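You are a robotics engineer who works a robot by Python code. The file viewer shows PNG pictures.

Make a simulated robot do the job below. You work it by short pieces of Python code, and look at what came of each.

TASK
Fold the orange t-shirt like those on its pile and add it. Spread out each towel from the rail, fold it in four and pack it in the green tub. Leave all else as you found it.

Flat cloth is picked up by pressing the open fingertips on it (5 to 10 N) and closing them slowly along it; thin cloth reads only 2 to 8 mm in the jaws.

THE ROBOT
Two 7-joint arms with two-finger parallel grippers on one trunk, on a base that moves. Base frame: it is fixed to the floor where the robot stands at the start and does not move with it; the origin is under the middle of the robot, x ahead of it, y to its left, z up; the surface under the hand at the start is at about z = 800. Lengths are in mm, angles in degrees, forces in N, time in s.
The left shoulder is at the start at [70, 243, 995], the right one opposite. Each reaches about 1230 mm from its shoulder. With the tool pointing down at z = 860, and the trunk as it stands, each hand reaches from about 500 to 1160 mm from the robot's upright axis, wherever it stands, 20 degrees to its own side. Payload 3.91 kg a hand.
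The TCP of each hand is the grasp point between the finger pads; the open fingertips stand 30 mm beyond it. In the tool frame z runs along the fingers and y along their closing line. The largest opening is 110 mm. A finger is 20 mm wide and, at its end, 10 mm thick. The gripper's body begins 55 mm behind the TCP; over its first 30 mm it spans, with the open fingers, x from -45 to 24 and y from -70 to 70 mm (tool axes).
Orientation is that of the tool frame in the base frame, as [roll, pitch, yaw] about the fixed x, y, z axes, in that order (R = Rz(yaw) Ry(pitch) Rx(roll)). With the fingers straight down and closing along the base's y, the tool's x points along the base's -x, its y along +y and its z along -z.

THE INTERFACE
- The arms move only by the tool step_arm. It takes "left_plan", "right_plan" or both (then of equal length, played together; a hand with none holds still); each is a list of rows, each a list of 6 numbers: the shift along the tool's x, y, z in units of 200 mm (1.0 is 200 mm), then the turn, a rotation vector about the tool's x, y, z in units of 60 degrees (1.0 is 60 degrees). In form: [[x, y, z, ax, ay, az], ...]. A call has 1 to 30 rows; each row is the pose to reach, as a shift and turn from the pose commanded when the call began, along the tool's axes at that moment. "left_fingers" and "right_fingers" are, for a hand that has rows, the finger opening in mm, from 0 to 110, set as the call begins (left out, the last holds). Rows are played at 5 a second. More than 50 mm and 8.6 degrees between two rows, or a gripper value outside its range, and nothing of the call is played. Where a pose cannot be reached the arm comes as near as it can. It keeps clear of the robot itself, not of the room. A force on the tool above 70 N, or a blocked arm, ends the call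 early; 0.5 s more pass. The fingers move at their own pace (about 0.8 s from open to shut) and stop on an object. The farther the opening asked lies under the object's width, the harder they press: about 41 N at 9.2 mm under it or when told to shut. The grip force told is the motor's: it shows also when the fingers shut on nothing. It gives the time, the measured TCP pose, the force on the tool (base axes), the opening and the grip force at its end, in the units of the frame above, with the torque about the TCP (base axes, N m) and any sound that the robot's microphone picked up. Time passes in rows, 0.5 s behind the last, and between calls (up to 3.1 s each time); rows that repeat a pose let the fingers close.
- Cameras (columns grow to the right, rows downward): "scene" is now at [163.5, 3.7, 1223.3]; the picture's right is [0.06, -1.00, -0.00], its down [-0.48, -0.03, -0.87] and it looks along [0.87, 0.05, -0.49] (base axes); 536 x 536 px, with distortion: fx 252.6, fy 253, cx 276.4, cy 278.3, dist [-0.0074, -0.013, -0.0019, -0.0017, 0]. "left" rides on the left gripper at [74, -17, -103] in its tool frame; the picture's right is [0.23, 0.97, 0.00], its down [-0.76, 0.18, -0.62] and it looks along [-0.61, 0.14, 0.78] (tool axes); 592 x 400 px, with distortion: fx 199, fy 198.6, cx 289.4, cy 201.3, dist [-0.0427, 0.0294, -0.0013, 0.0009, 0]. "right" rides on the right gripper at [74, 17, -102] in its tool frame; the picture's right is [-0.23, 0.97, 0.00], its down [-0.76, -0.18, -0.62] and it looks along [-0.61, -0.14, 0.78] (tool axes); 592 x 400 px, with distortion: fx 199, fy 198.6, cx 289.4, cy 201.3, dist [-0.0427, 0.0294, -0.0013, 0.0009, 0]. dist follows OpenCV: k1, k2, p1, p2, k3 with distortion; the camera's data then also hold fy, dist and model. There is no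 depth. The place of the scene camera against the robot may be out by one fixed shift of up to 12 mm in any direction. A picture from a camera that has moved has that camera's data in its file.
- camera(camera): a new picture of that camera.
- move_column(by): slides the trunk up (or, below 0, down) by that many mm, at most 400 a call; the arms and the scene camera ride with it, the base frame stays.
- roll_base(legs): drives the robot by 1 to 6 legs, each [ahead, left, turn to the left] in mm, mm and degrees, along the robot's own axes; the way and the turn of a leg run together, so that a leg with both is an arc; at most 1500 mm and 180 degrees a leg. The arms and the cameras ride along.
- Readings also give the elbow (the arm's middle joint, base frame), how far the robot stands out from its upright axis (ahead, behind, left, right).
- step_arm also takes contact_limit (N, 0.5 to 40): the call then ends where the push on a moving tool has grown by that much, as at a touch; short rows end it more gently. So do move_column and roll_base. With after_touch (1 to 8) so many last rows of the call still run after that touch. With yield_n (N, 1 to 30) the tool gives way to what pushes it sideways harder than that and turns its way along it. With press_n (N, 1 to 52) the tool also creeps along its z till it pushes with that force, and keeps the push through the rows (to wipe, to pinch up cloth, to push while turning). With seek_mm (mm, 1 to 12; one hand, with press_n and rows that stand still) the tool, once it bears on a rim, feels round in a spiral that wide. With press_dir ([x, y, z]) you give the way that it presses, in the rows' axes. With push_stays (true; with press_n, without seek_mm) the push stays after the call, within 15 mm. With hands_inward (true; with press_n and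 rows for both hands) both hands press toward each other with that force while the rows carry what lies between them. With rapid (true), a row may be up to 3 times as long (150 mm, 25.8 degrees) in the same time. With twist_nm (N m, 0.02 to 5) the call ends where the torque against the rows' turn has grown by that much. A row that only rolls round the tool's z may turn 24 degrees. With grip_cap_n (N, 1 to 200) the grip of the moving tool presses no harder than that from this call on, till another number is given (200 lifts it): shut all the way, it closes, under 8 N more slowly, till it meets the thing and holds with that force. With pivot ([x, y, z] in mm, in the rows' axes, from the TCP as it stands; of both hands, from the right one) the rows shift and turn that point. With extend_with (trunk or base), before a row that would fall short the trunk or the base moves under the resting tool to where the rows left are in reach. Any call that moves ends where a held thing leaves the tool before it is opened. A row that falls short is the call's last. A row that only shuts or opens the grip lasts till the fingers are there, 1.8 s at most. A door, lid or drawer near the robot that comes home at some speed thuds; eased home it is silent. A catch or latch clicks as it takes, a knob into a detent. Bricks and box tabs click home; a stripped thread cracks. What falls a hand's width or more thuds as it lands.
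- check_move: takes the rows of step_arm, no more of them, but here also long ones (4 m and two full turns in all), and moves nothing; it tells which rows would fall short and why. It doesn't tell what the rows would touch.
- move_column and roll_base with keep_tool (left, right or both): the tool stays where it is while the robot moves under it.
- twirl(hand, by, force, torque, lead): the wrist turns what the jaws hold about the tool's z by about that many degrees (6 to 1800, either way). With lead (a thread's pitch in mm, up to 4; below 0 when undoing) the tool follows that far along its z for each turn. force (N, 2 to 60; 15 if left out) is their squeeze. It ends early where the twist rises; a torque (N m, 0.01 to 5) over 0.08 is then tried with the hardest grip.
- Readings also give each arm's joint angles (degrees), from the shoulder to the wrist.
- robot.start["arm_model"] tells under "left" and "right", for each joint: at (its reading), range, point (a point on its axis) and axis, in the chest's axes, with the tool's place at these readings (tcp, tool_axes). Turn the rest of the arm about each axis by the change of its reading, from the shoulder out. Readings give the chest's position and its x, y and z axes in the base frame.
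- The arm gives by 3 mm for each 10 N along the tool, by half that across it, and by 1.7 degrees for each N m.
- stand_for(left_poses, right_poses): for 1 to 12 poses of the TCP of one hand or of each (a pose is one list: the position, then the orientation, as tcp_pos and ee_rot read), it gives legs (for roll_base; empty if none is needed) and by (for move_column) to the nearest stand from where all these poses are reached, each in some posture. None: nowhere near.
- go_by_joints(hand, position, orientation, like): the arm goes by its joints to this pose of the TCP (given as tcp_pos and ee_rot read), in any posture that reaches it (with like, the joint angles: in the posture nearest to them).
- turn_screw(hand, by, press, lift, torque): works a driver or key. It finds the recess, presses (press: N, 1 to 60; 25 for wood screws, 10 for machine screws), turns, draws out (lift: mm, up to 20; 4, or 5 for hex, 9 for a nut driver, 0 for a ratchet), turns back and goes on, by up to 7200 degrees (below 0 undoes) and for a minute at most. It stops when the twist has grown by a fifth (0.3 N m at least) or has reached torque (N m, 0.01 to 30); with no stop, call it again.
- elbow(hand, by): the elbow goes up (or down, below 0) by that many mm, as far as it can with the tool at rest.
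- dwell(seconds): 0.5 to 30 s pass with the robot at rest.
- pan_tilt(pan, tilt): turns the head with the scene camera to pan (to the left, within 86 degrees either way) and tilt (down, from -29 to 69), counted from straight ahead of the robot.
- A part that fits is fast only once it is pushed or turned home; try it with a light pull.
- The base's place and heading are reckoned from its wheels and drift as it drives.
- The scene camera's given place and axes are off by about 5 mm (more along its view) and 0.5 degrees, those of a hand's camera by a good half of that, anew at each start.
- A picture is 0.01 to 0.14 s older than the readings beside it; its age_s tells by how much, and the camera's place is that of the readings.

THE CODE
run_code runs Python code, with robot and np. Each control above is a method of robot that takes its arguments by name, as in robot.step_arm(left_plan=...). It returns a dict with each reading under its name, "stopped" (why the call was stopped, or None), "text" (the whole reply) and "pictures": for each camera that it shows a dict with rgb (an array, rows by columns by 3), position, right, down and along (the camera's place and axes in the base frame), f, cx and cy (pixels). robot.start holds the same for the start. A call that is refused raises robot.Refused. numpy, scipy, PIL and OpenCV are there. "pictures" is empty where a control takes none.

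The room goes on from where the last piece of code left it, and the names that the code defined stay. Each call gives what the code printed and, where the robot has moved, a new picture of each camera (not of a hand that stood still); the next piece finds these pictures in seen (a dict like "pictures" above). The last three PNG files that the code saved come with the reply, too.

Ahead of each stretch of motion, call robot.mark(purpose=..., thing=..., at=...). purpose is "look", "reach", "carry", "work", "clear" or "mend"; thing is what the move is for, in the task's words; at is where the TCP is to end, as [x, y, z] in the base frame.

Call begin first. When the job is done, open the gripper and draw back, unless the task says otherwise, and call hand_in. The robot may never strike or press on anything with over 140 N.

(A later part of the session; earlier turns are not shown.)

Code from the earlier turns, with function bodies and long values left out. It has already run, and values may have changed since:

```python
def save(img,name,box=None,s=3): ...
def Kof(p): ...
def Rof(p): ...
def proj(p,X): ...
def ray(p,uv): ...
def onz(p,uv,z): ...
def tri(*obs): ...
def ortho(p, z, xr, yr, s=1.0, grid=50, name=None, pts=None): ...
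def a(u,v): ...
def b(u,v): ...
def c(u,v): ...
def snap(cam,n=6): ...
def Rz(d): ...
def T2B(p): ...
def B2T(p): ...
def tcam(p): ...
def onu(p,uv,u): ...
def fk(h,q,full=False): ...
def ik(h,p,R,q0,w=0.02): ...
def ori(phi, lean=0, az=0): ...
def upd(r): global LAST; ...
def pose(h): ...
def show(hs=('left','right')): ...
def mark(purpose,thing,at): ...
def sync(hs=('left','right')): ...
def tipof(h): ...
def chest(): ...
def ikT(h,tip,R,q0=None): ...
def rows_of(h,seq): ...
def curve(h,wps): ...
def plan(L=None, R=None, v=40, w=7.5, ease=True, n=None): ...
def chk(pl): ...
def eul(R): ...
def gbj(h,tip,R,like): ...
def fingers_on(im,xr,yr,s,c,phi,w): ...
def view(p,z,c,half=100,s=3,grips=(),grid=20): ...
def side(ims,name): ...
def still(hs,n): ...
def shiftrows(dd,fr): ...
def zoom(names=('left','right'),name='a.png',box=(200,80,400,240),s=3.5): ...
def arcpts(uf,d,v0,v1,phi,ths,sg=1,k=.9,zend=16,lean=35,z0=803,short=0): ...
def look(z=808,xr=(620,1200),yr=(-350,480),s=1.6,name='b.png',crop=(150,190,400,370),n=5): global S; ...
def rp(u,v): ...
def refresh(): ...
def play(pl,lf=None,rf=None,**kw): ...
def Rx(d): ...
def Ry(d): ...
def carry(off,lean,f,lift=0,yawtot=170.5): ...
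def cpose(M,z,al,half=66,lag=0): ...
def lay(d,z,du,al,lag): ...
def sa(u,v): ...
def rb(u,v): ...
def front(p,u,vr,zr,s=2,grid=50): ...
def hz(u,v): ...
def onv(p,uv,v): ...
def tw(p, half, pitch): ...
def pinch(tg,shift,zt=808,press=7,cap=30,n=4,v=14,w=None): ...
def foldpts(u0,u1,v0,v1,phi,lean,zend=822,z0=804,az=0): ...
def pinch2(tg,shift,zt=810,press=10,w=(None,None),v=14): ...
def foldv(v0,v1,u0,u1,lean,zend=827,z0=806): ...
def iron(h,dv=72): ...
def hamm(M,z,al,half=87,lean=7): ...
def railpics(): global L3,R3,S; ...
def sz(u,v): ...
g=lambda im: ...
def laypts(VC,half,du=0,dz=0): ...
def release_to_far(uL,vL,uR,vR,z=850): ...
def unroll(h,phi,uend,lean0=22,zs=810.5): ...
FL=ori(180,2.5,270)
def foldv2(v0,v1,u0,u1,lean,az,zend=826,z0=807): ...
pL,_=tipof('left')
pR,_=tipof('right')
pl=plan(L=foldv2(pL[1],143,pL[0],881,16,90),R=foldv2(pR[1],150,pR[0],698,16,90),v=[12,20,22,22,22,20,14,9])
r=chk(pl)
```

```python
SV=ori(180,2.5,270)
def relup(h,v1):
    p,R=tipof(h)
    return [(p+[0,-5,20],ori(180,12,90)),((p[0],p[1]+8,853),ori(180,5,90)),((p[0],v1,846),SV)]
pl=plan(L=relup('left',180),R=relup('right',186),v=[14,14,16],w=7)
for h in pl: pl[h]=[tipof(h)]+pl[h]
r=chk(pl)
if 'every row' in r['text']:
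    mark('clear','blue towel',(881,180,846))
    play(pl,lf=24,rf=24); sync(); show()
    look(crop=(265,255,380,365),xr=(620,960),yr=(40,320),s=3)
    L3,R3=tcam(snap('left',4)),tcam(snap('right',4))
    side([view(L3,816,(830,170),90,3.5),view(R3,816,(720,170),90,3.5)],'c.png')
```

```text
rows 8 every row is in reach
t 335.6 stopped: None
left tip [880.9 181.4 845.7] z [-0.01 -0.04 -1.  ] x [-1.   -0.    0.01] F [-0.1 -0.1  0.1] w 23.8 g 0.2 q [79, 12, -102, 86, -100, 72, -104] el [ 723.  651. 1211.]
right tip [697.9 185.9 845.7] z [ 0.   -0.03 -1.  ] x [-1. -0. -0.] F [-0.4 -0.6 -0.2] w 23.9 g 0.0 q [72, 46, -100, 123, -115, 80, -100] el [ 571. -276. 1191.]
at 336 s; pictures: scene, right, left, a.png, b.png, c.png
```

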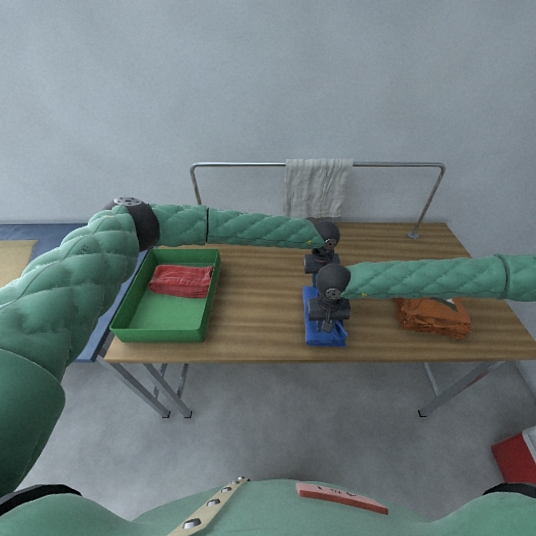

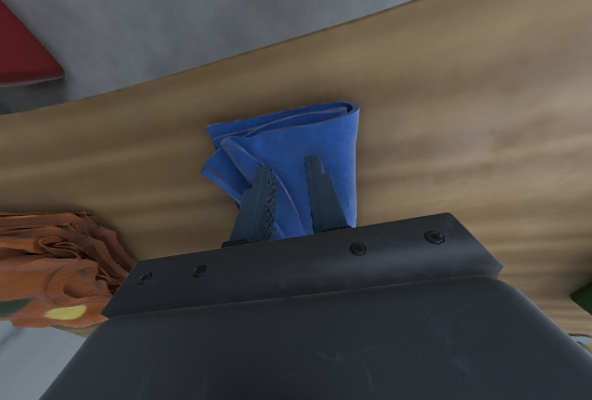

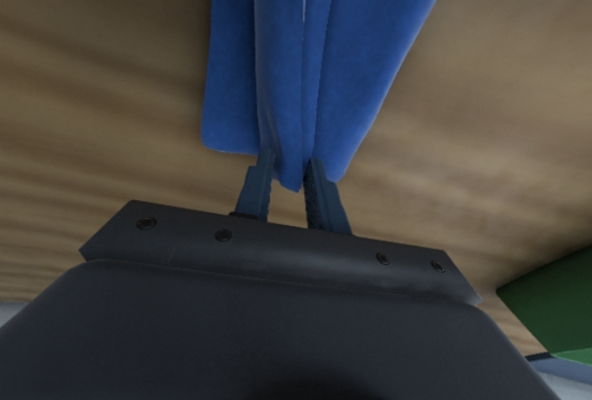

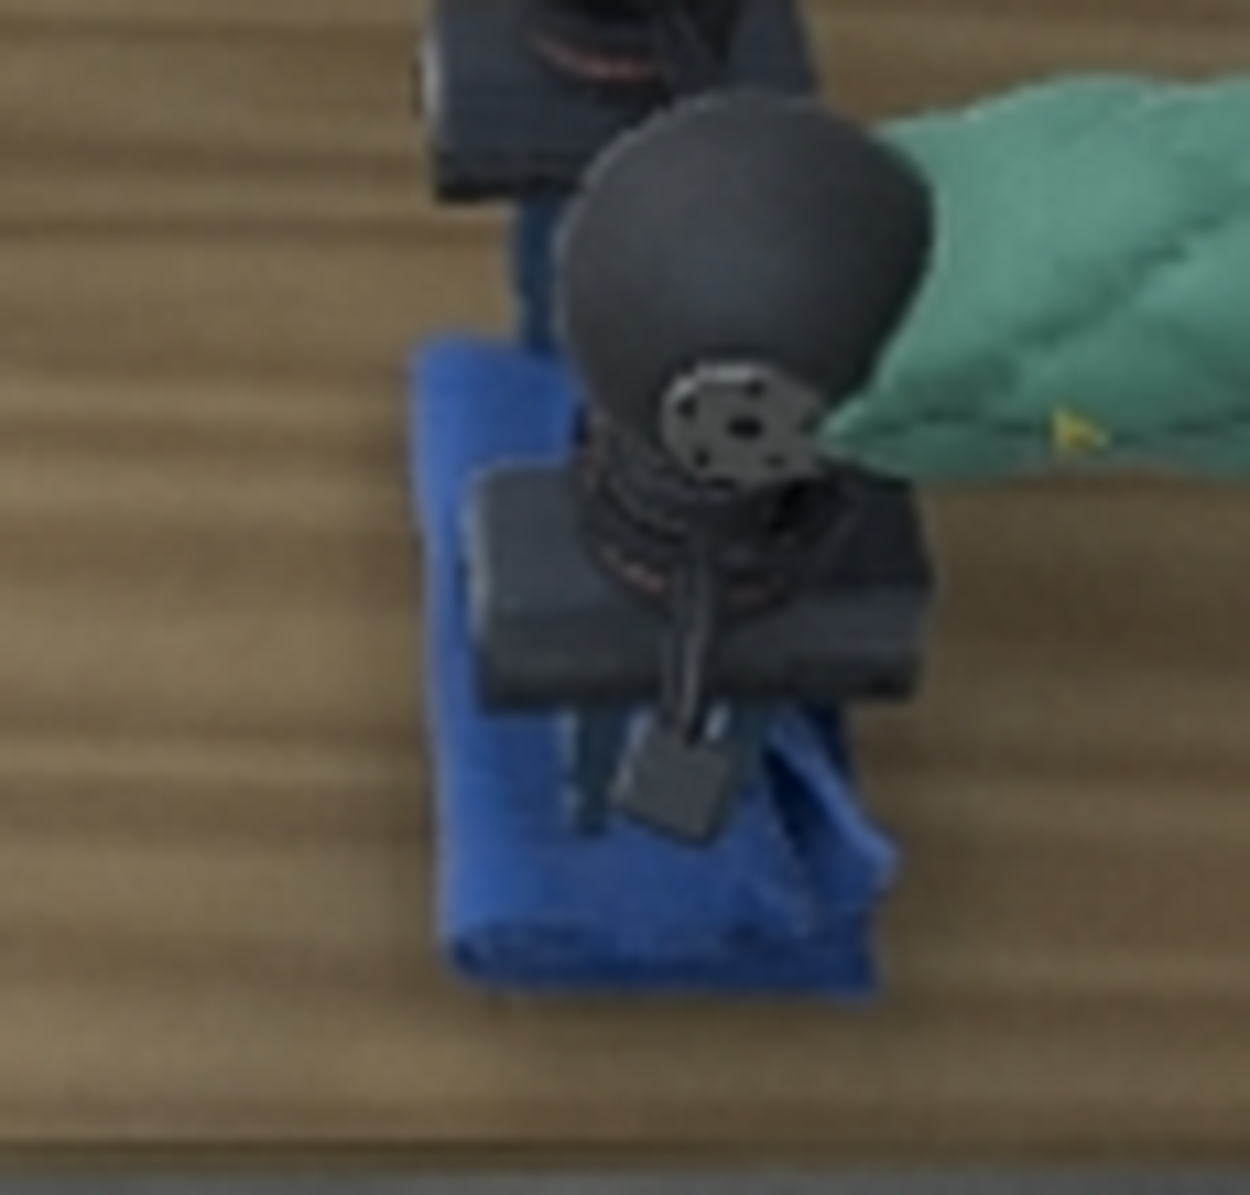

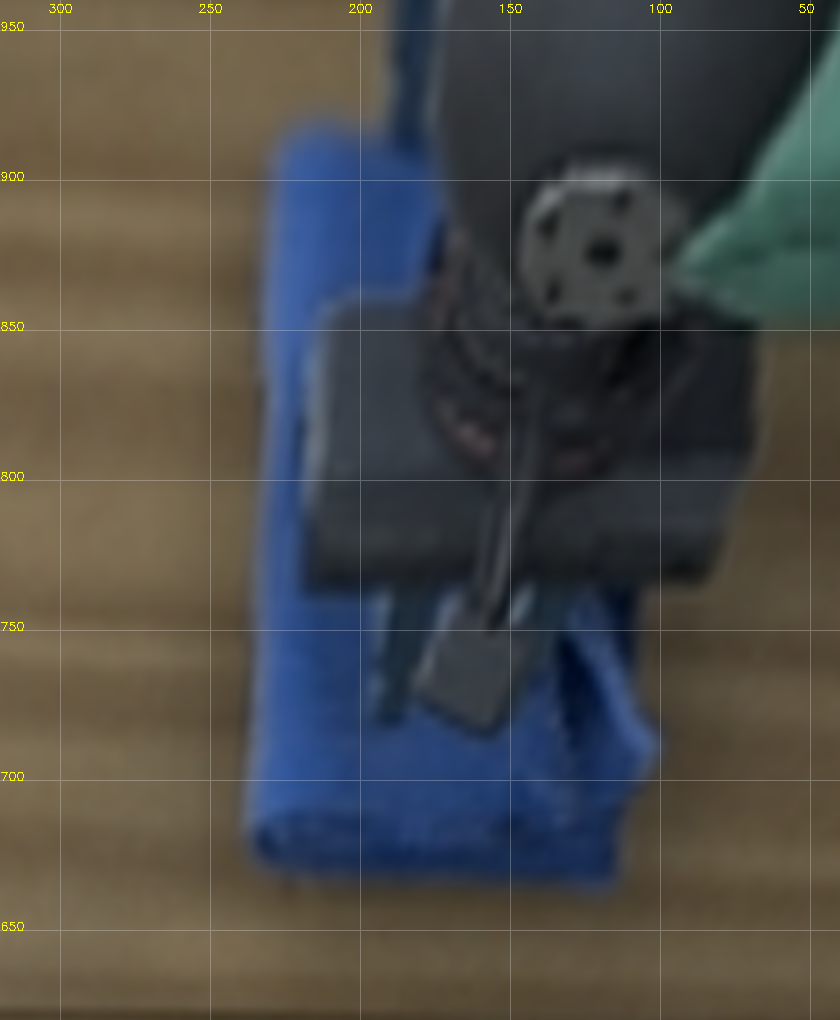

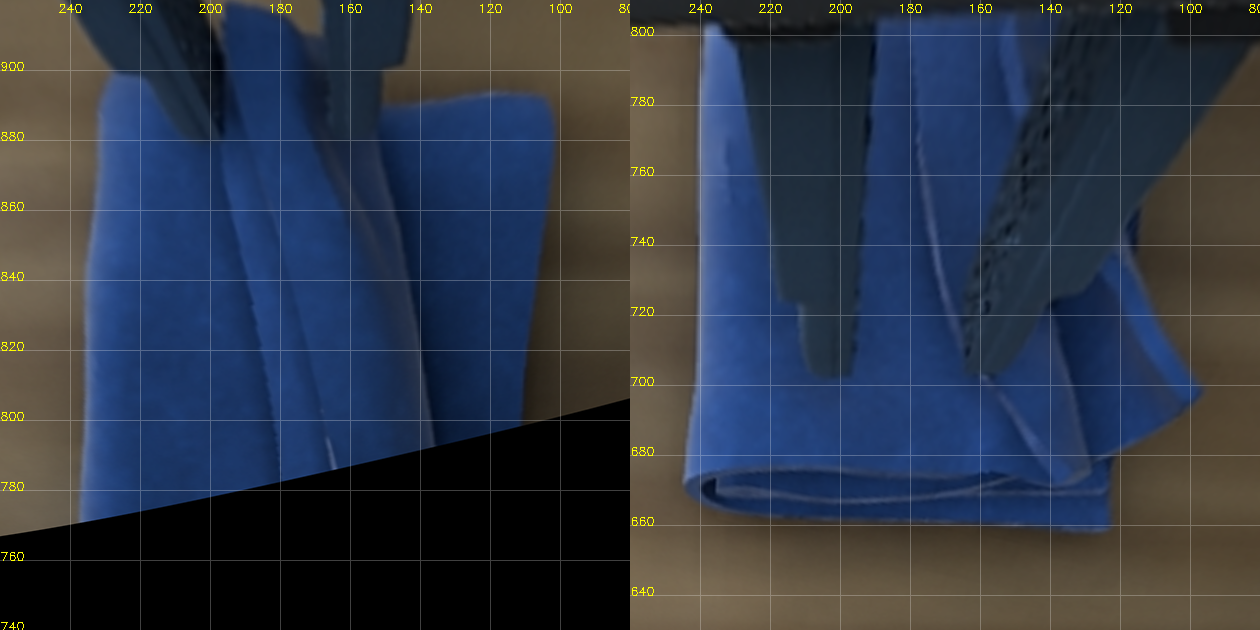

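```python
save(g(L3['rgb']),'a.png',(180,40,420,240),5)
save(g(R3['rgb']),'b.png',(180,80,400,250),5.5)
side([view(L3,z,(860,170),70,3) for z in (816,830,845)],'c.png')
```

```text
at 336 s; pictures: a.png, b.png, c.png
```

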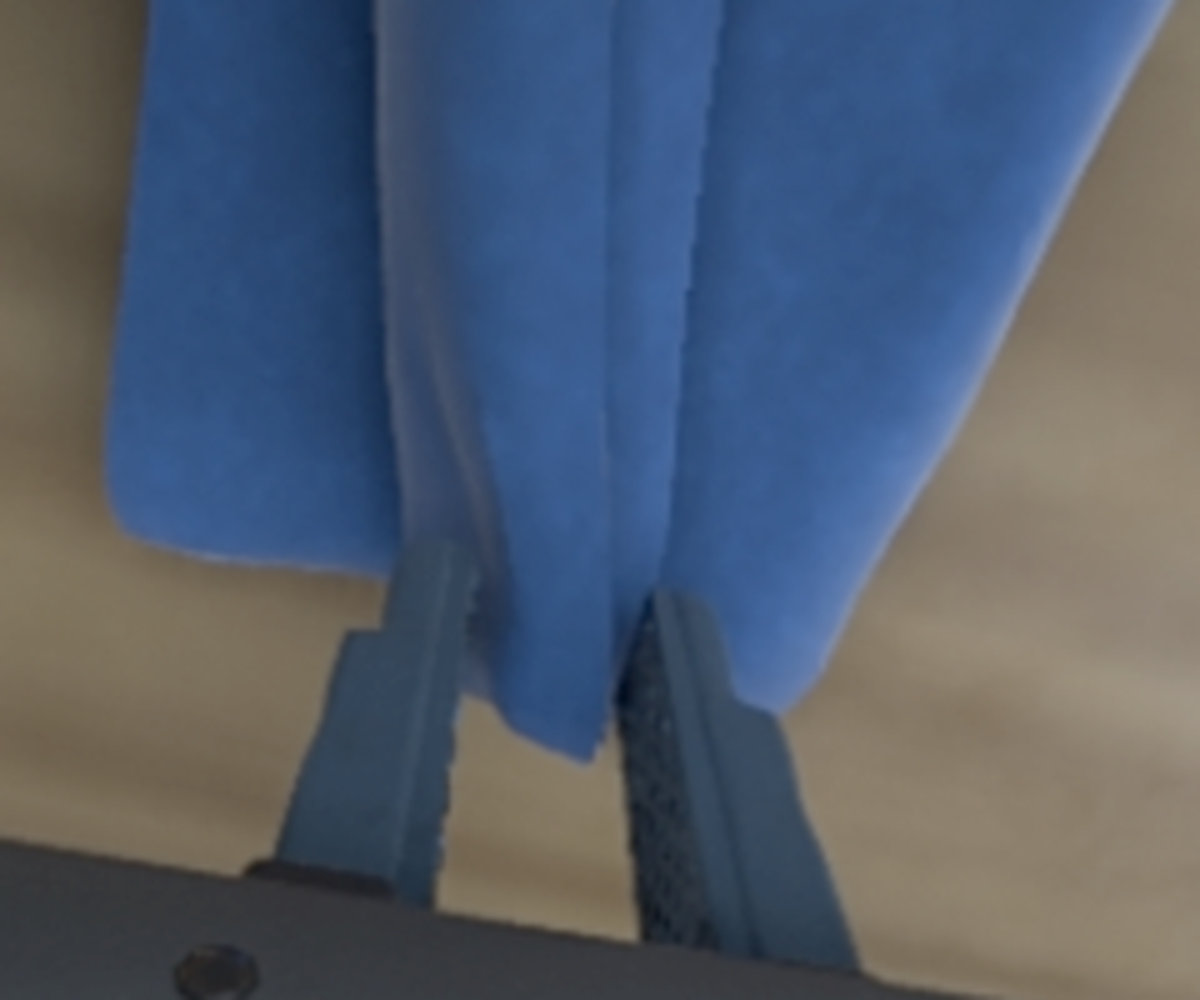

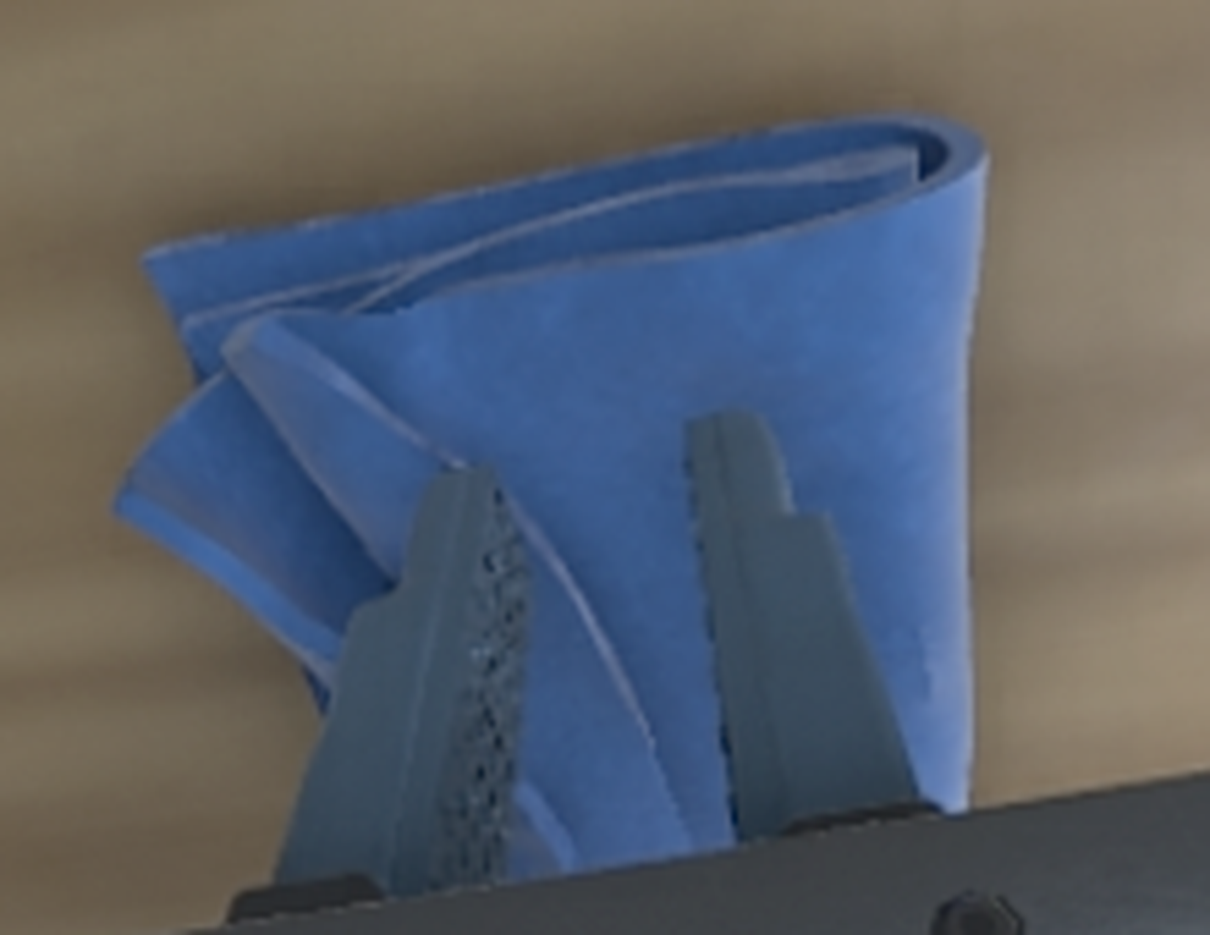

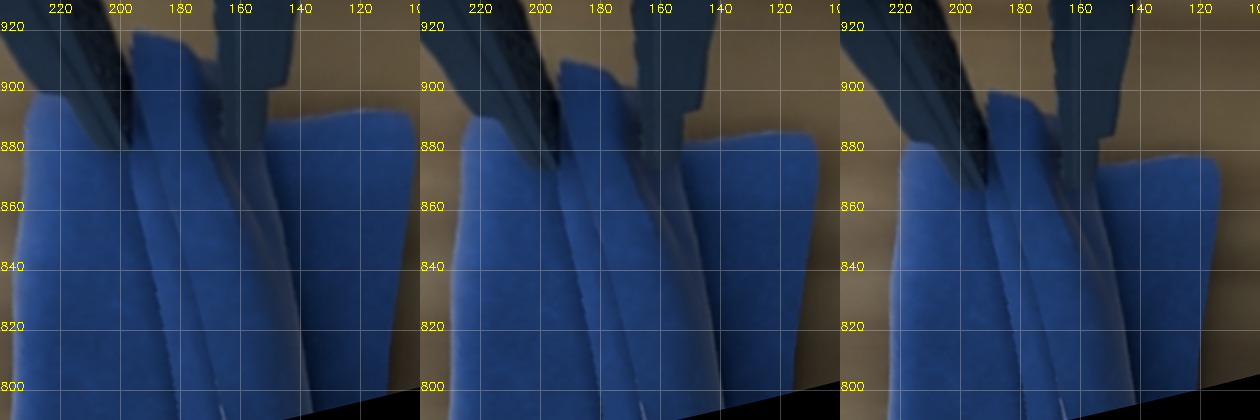

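```python
mark('work','blue towel',(705,145,817))
play(plan(R=[((705,185,822),SV)],v=10),rf=4)
play(still(('right',),4),press_n=4); show(('right',))
play(shiftrows({'right':(0,-42,1.8)},[.45,.85,1,1]),rf=90,press_n=4); show(('right',))
zoom(name='a.png',box=(150,20,450,260),s=2.3)
```

```text
t 338.3 stopped: None
right tip [705.  184.6 816.8] z [-0.   -0.05 -1.  ] x [-1. -0.  0.] F [-0.7 -0.3  0.9] w 3.7 g 0.1 q [70, 45, -101, 120, -116, 79, -100] el [ 573. -269. 1178.]
t 339.6 stopped: None
right tip [705.2 142.4 816.6] z [-0.   -0.05 -1.  ] x [-1. -0.  0.] F [-0.4 -1.1  1.6] w 90.4 g 0.0 q [71, 50, -101, 121, -116, 78, -104] el [ 546. -299. 1189.]
at 340 s; pictures: scene, right, a.png
```

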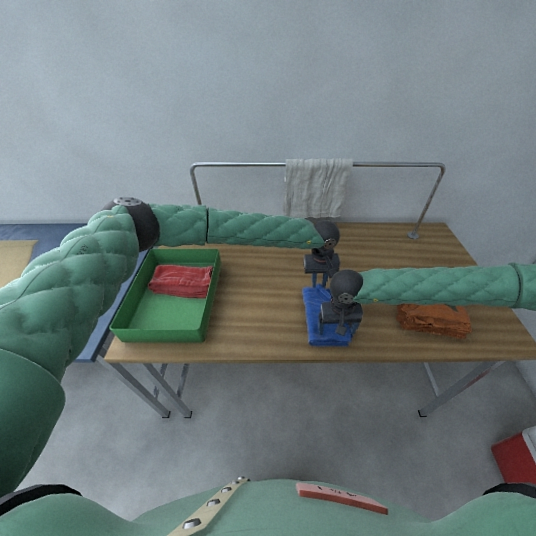

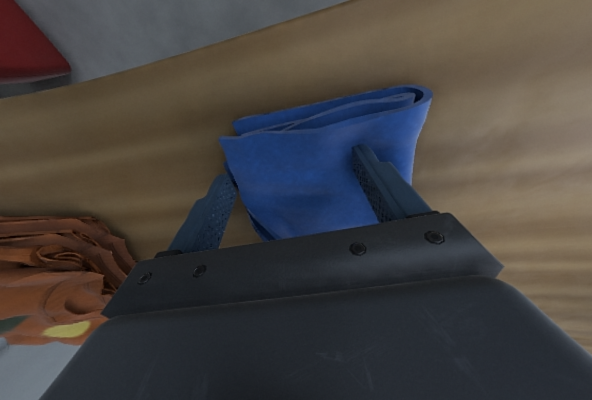

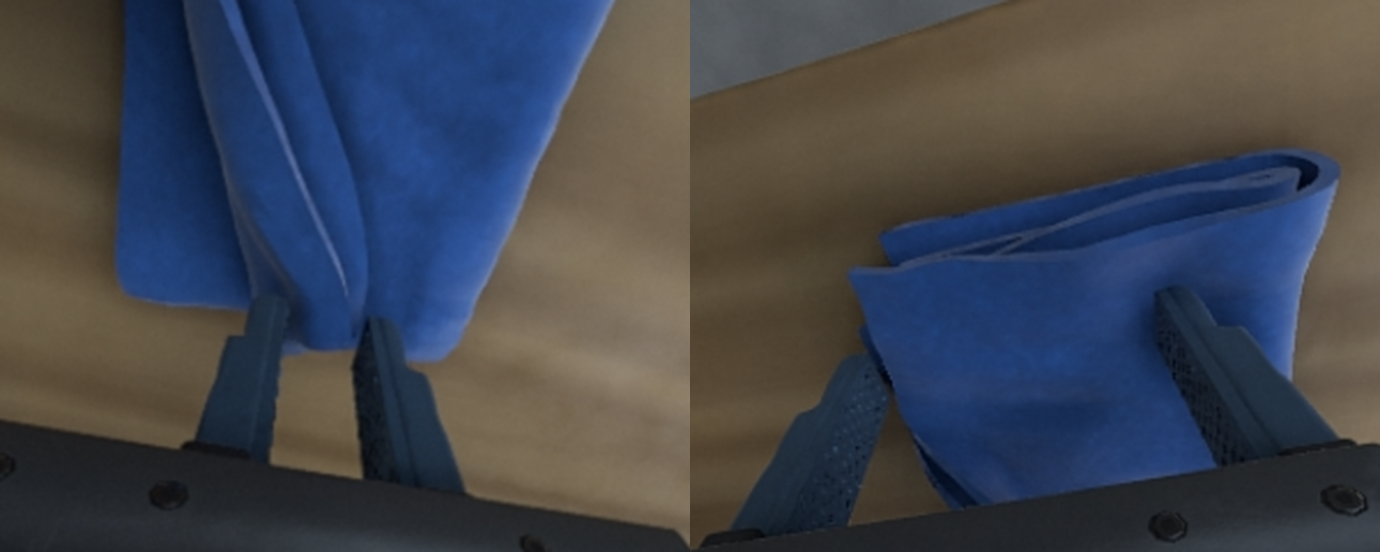

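```python
L3=tcam(snap('left',3))
print(onz(L3,(150+366/2.3,20+290/2.3),820),onz(L3,(150+340/2.3,20+348/2.3),822))
mark('work','blue towel',(877,160,817))
play(plan(L=[((878,207,840),SV),((877,213,821),SV)],v=12),lf=4)
play(still(('left',),4),press_n=4); show(('left',))
play(shiftrows({'left':(0,-51,2)},[.36,.72,.95,1]),lf=108,press_n=4); show(('left',))
zoom(name='a.png',box=(150,20,450,260),s=2.3)
L3,R3=tcam(snap('left',4)),tcam(snap('right',4))
side([view(L3,816,(830,170),90,3.5),view(R3,816,(720,170),90,3.5)],'c.png')
```

```text
[[869.16045003 192.66626487 820.        ]] [[893.45042388 189.34515404 822.        ]]
t 342.4 stopped: None
left tip [877.9 212.6 822.4] z [ 0.   -0.05 -1.  ] x [-1. -0.  0.] F [ 0.1 -0.2  3.8] w 9.1 g 22.4 q [78, 15, -103, 88, -101, 71, -104] el [ 717.  679. 1200.]
t 343.5 stopped: None
left tip [877.3 162.3 823.1] z [-0.   -0.05 -1.  ] x [-1.    0.01  0.  ] F [0.1 0.7 0.3] w 108.1 g 0.2 q [77, 10, -103, 84, -101, 71, -104] el [ 723.  633. 1195.]
at 344 s; pictures: scene, left, a.png, c.png
```

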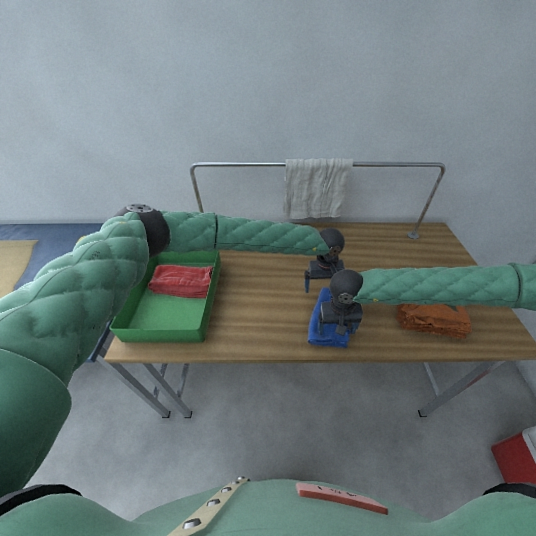

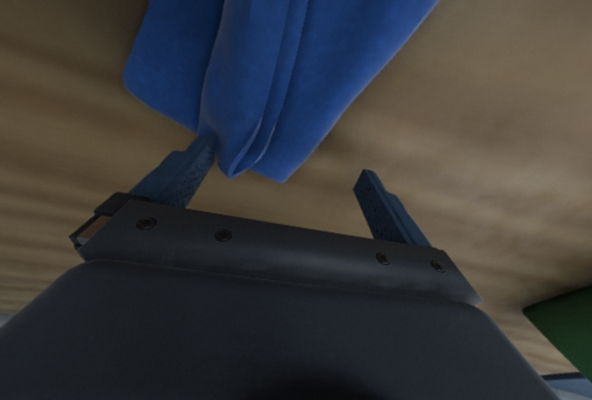

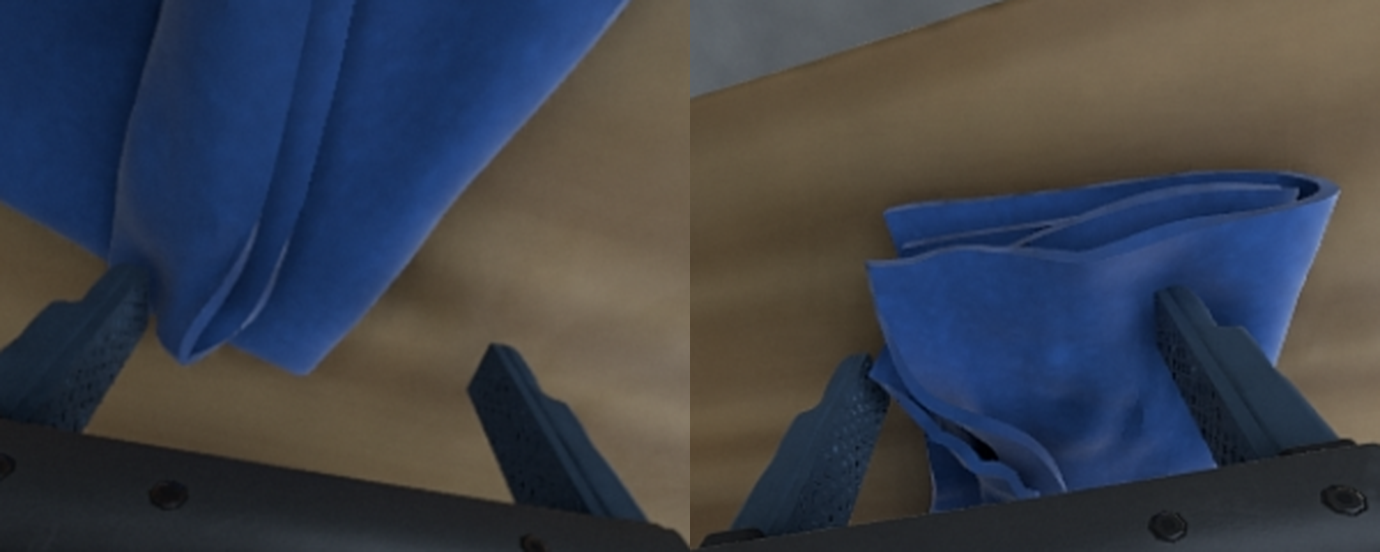

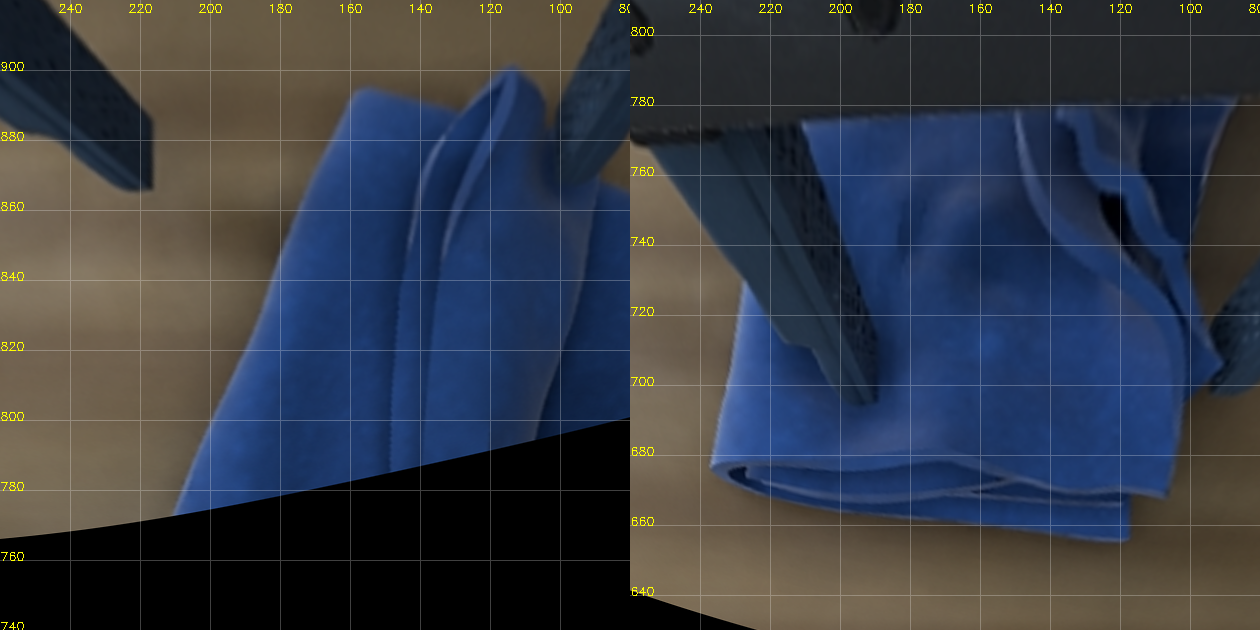

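```python
SV2=ori(160,2.5,250)
mark('mend','blue towel',(846,163,850))
pL,_=tipof('left'); pR,_=tipof('right')
pl=plan(L=[(pL+[0,-3,25],SV),((858,161,868),ori(168,2.5,258)),((846,163,866),SV2)],R=[(pR+[0,0,22],SV),((680,185,860),ori(170)),((655,232,858),ori(160))],v=[16,24,24])
r=chk(pl)
play(pl); sync(); show()
L3,R3=tcam(snap('left',4)),tcam(snap('right',4))
side([view(L3,818,(820,130),100,3.2,[((846,163),160,4)]),view(R3,816,(720,170),100,3.2)],'c.png')
look(crop=(265,255,380,365),xr=(620,960),yr=(0,320),s=3)
```

```text
rows 8 every row is in reach
t 345.5 stopped: None
left tip [845.7 162.6 866.2] z [-0.01 -0.04 -1.  ] x [-0.94  0.35 -0.01] F [ 0.2  0.4 -0.1] w 108.1 g 0.1 q [80, 12, -103, 90, -99, 73, -119] el [ 727.  645. 1224.]
right tip [654.7 231.7 857.1] z [-0. -0. -1.] x [-0.94  0.34 -0.  ] F [-0.5 -0.9 -0.5] w 90.4 g 0.0 q [68, 43, -97, 127, -116, 83, -74] el [ 579. -255. 1161.]
at 346 s; pictures: scene, right, left, c.png, a.png, b.png
```

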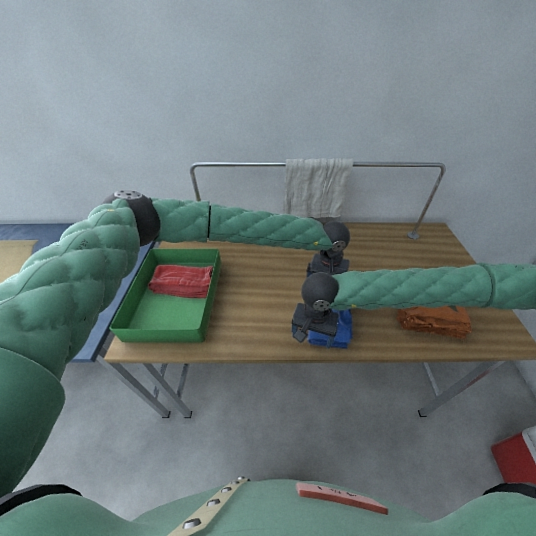

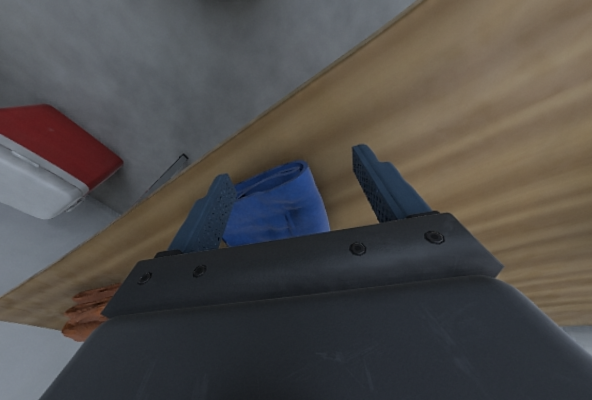

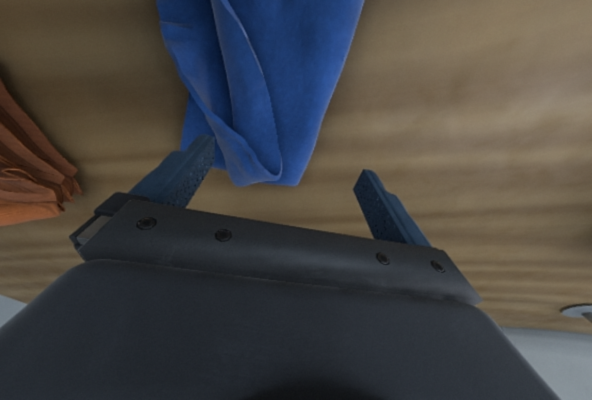

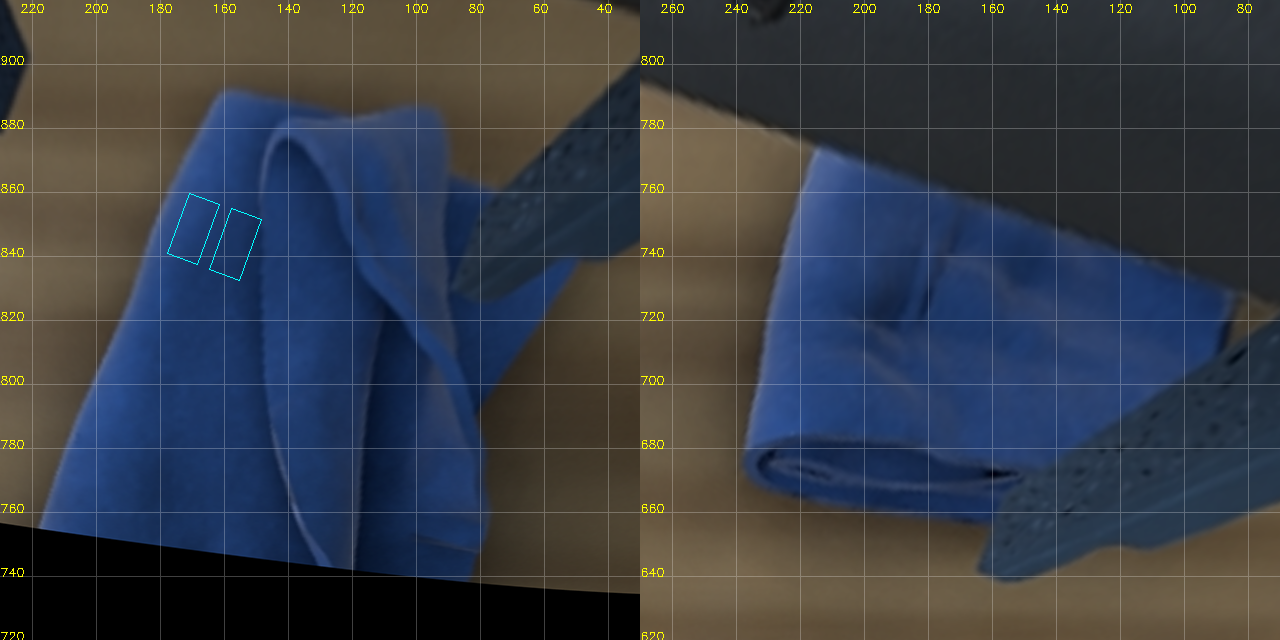

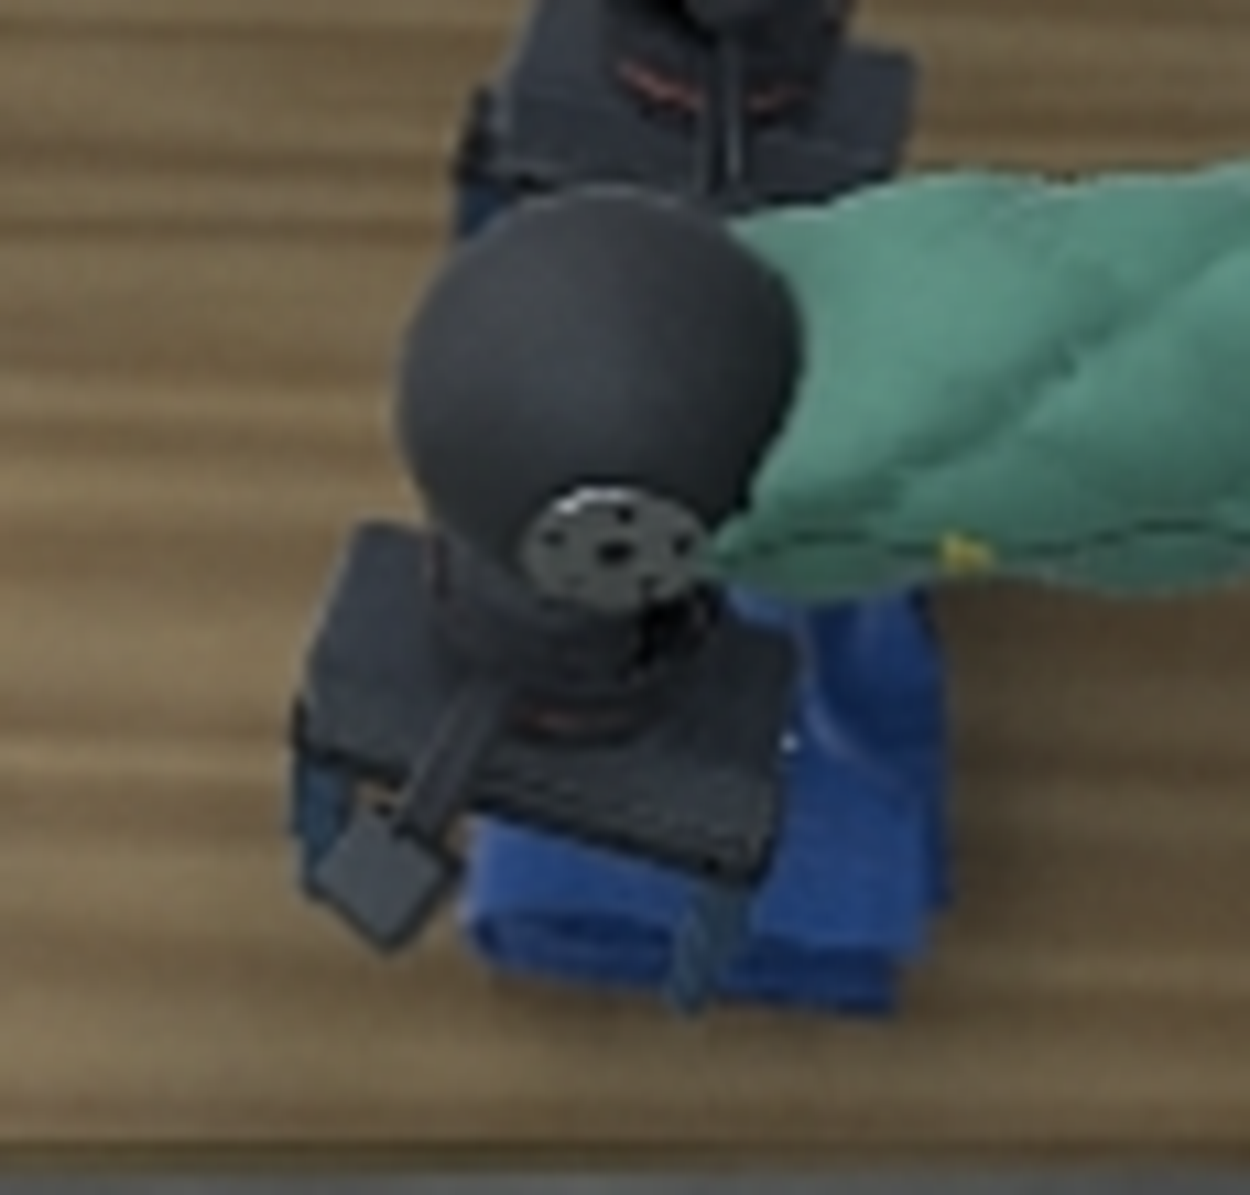

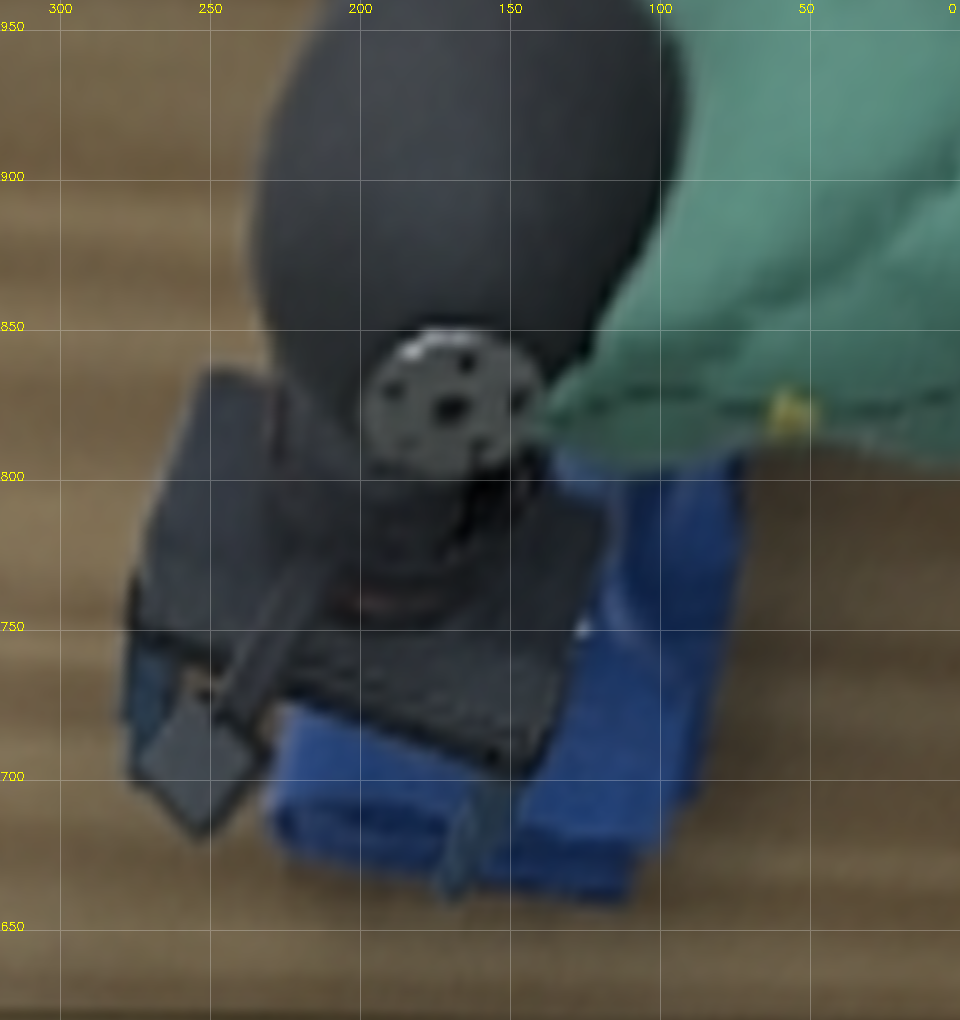

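```python
mark('mend','blue towel',(835,167,817))
pl={'left':[(np.array(p,float),SV2) for p in [(843,164,864),(839,166,861),(836,168,857),(835,168,851),(835,168,840),(835,167,828),(835,167,820)]]}
play(pl,lf=4)
play(still(('left',),5),press_n=5); show(('left',))
L3=tcam(snap('left',3)); save(g(L3['rgb']),'a.png',(150,20,450,260),4)
```

```text
t 348.8 stopped: None
left tip [834.9 166.9 818.4] z [-0.02 -0.05 -1.  ] x [-0.94  0.34  0.  ] F [-0.4 -1.2  4.5] w 13.0 g 22.3 q [77, 12, -104, 89, -101, 71, -119] el [ 721.  645. 1195.]
at 349 s; pictures: scene, left, a.png
```

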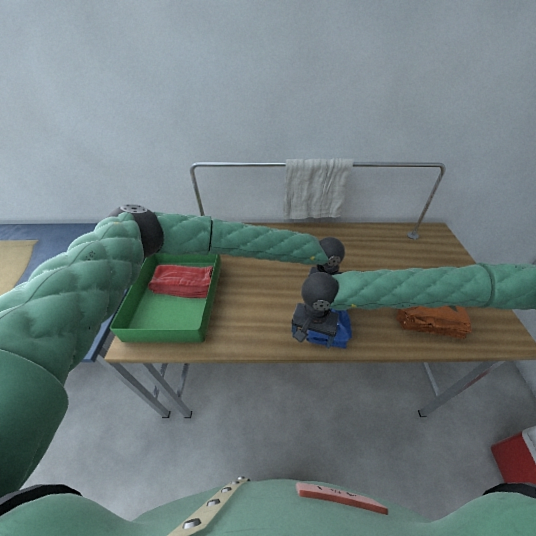

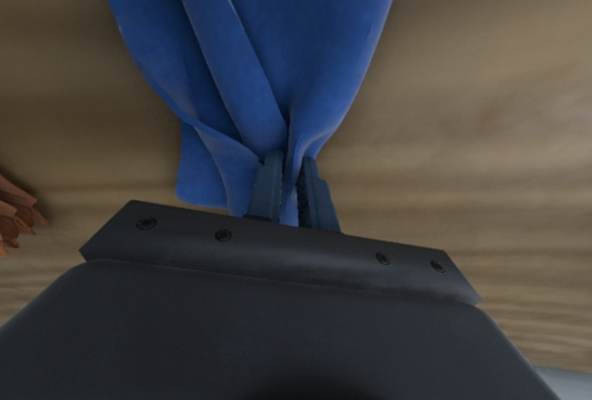

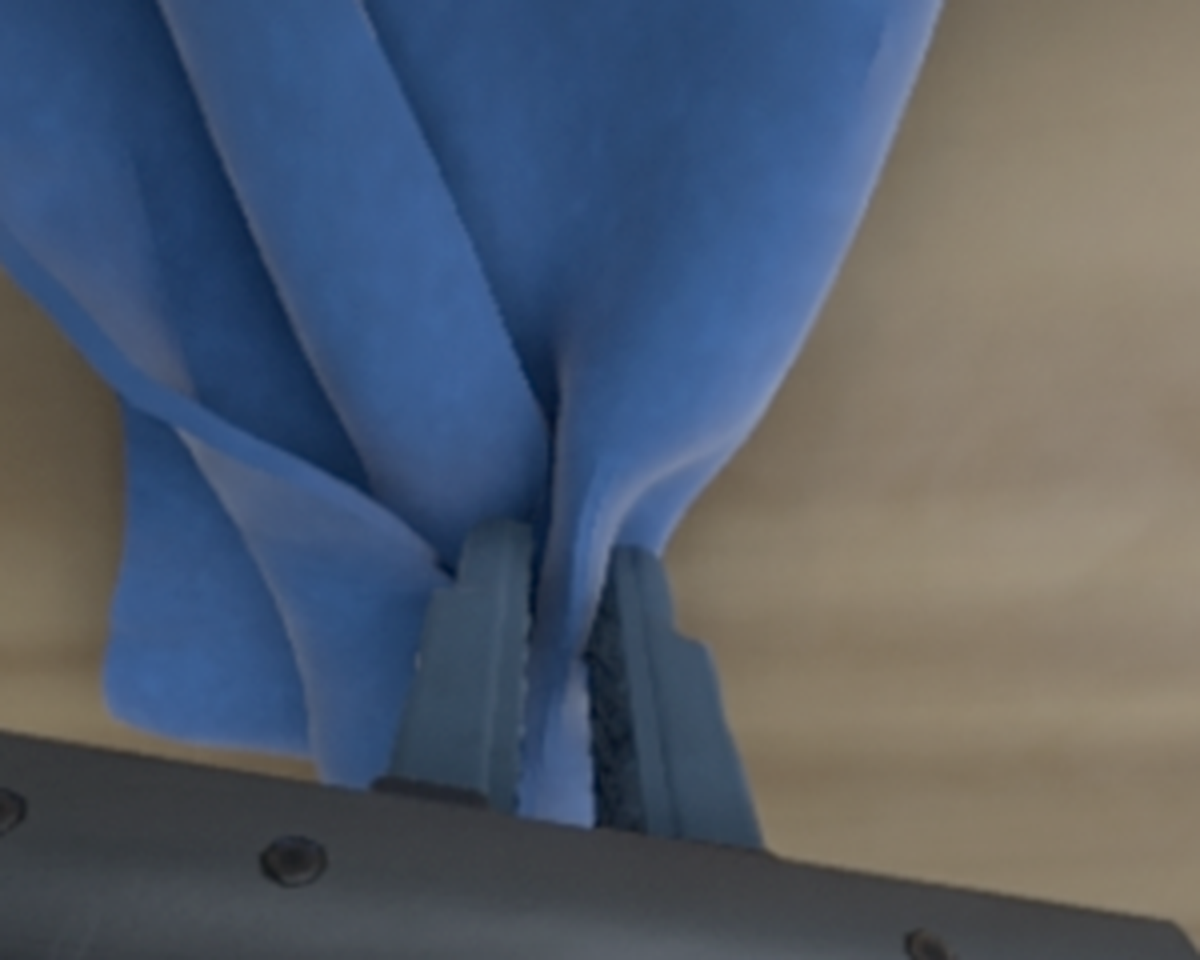

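```python
mark('mend','blue towel',(833,168,858))
p,_=tipof('left')
pl={'left':[(p+np.array(d,float),SV2) for d in [(0,0,3),(0,0,6),(0,0,10),(0,0,22),(-1,1,36),(-2,1,44)]]}
play(pl,lf=40,grip_cap_n=200); sync(); show(('left',))
L3=tcam(snap('left',4)); save(g(L3['rgb']),'a.png',(150,0,450,230),4)
side([view(L3,z,(820,130),100,3.2,[((833,168),160,4)]) for z in (818,)],'c.png')
```

```text
t 350.4 stopped: None
left tip [833.2 167.9 860.6] z [-0.02 -0.05 -1.  ] x [-0.94  0.34  0.  ] F [ 0.2  0.1 -0.5] w 40.0 g 0.0 q [80, 12, -103, 92, -100, 73, -118] el [ 725.  653. 1219.]
at 351 s; pictures: scene, left, a.png, c.png
```

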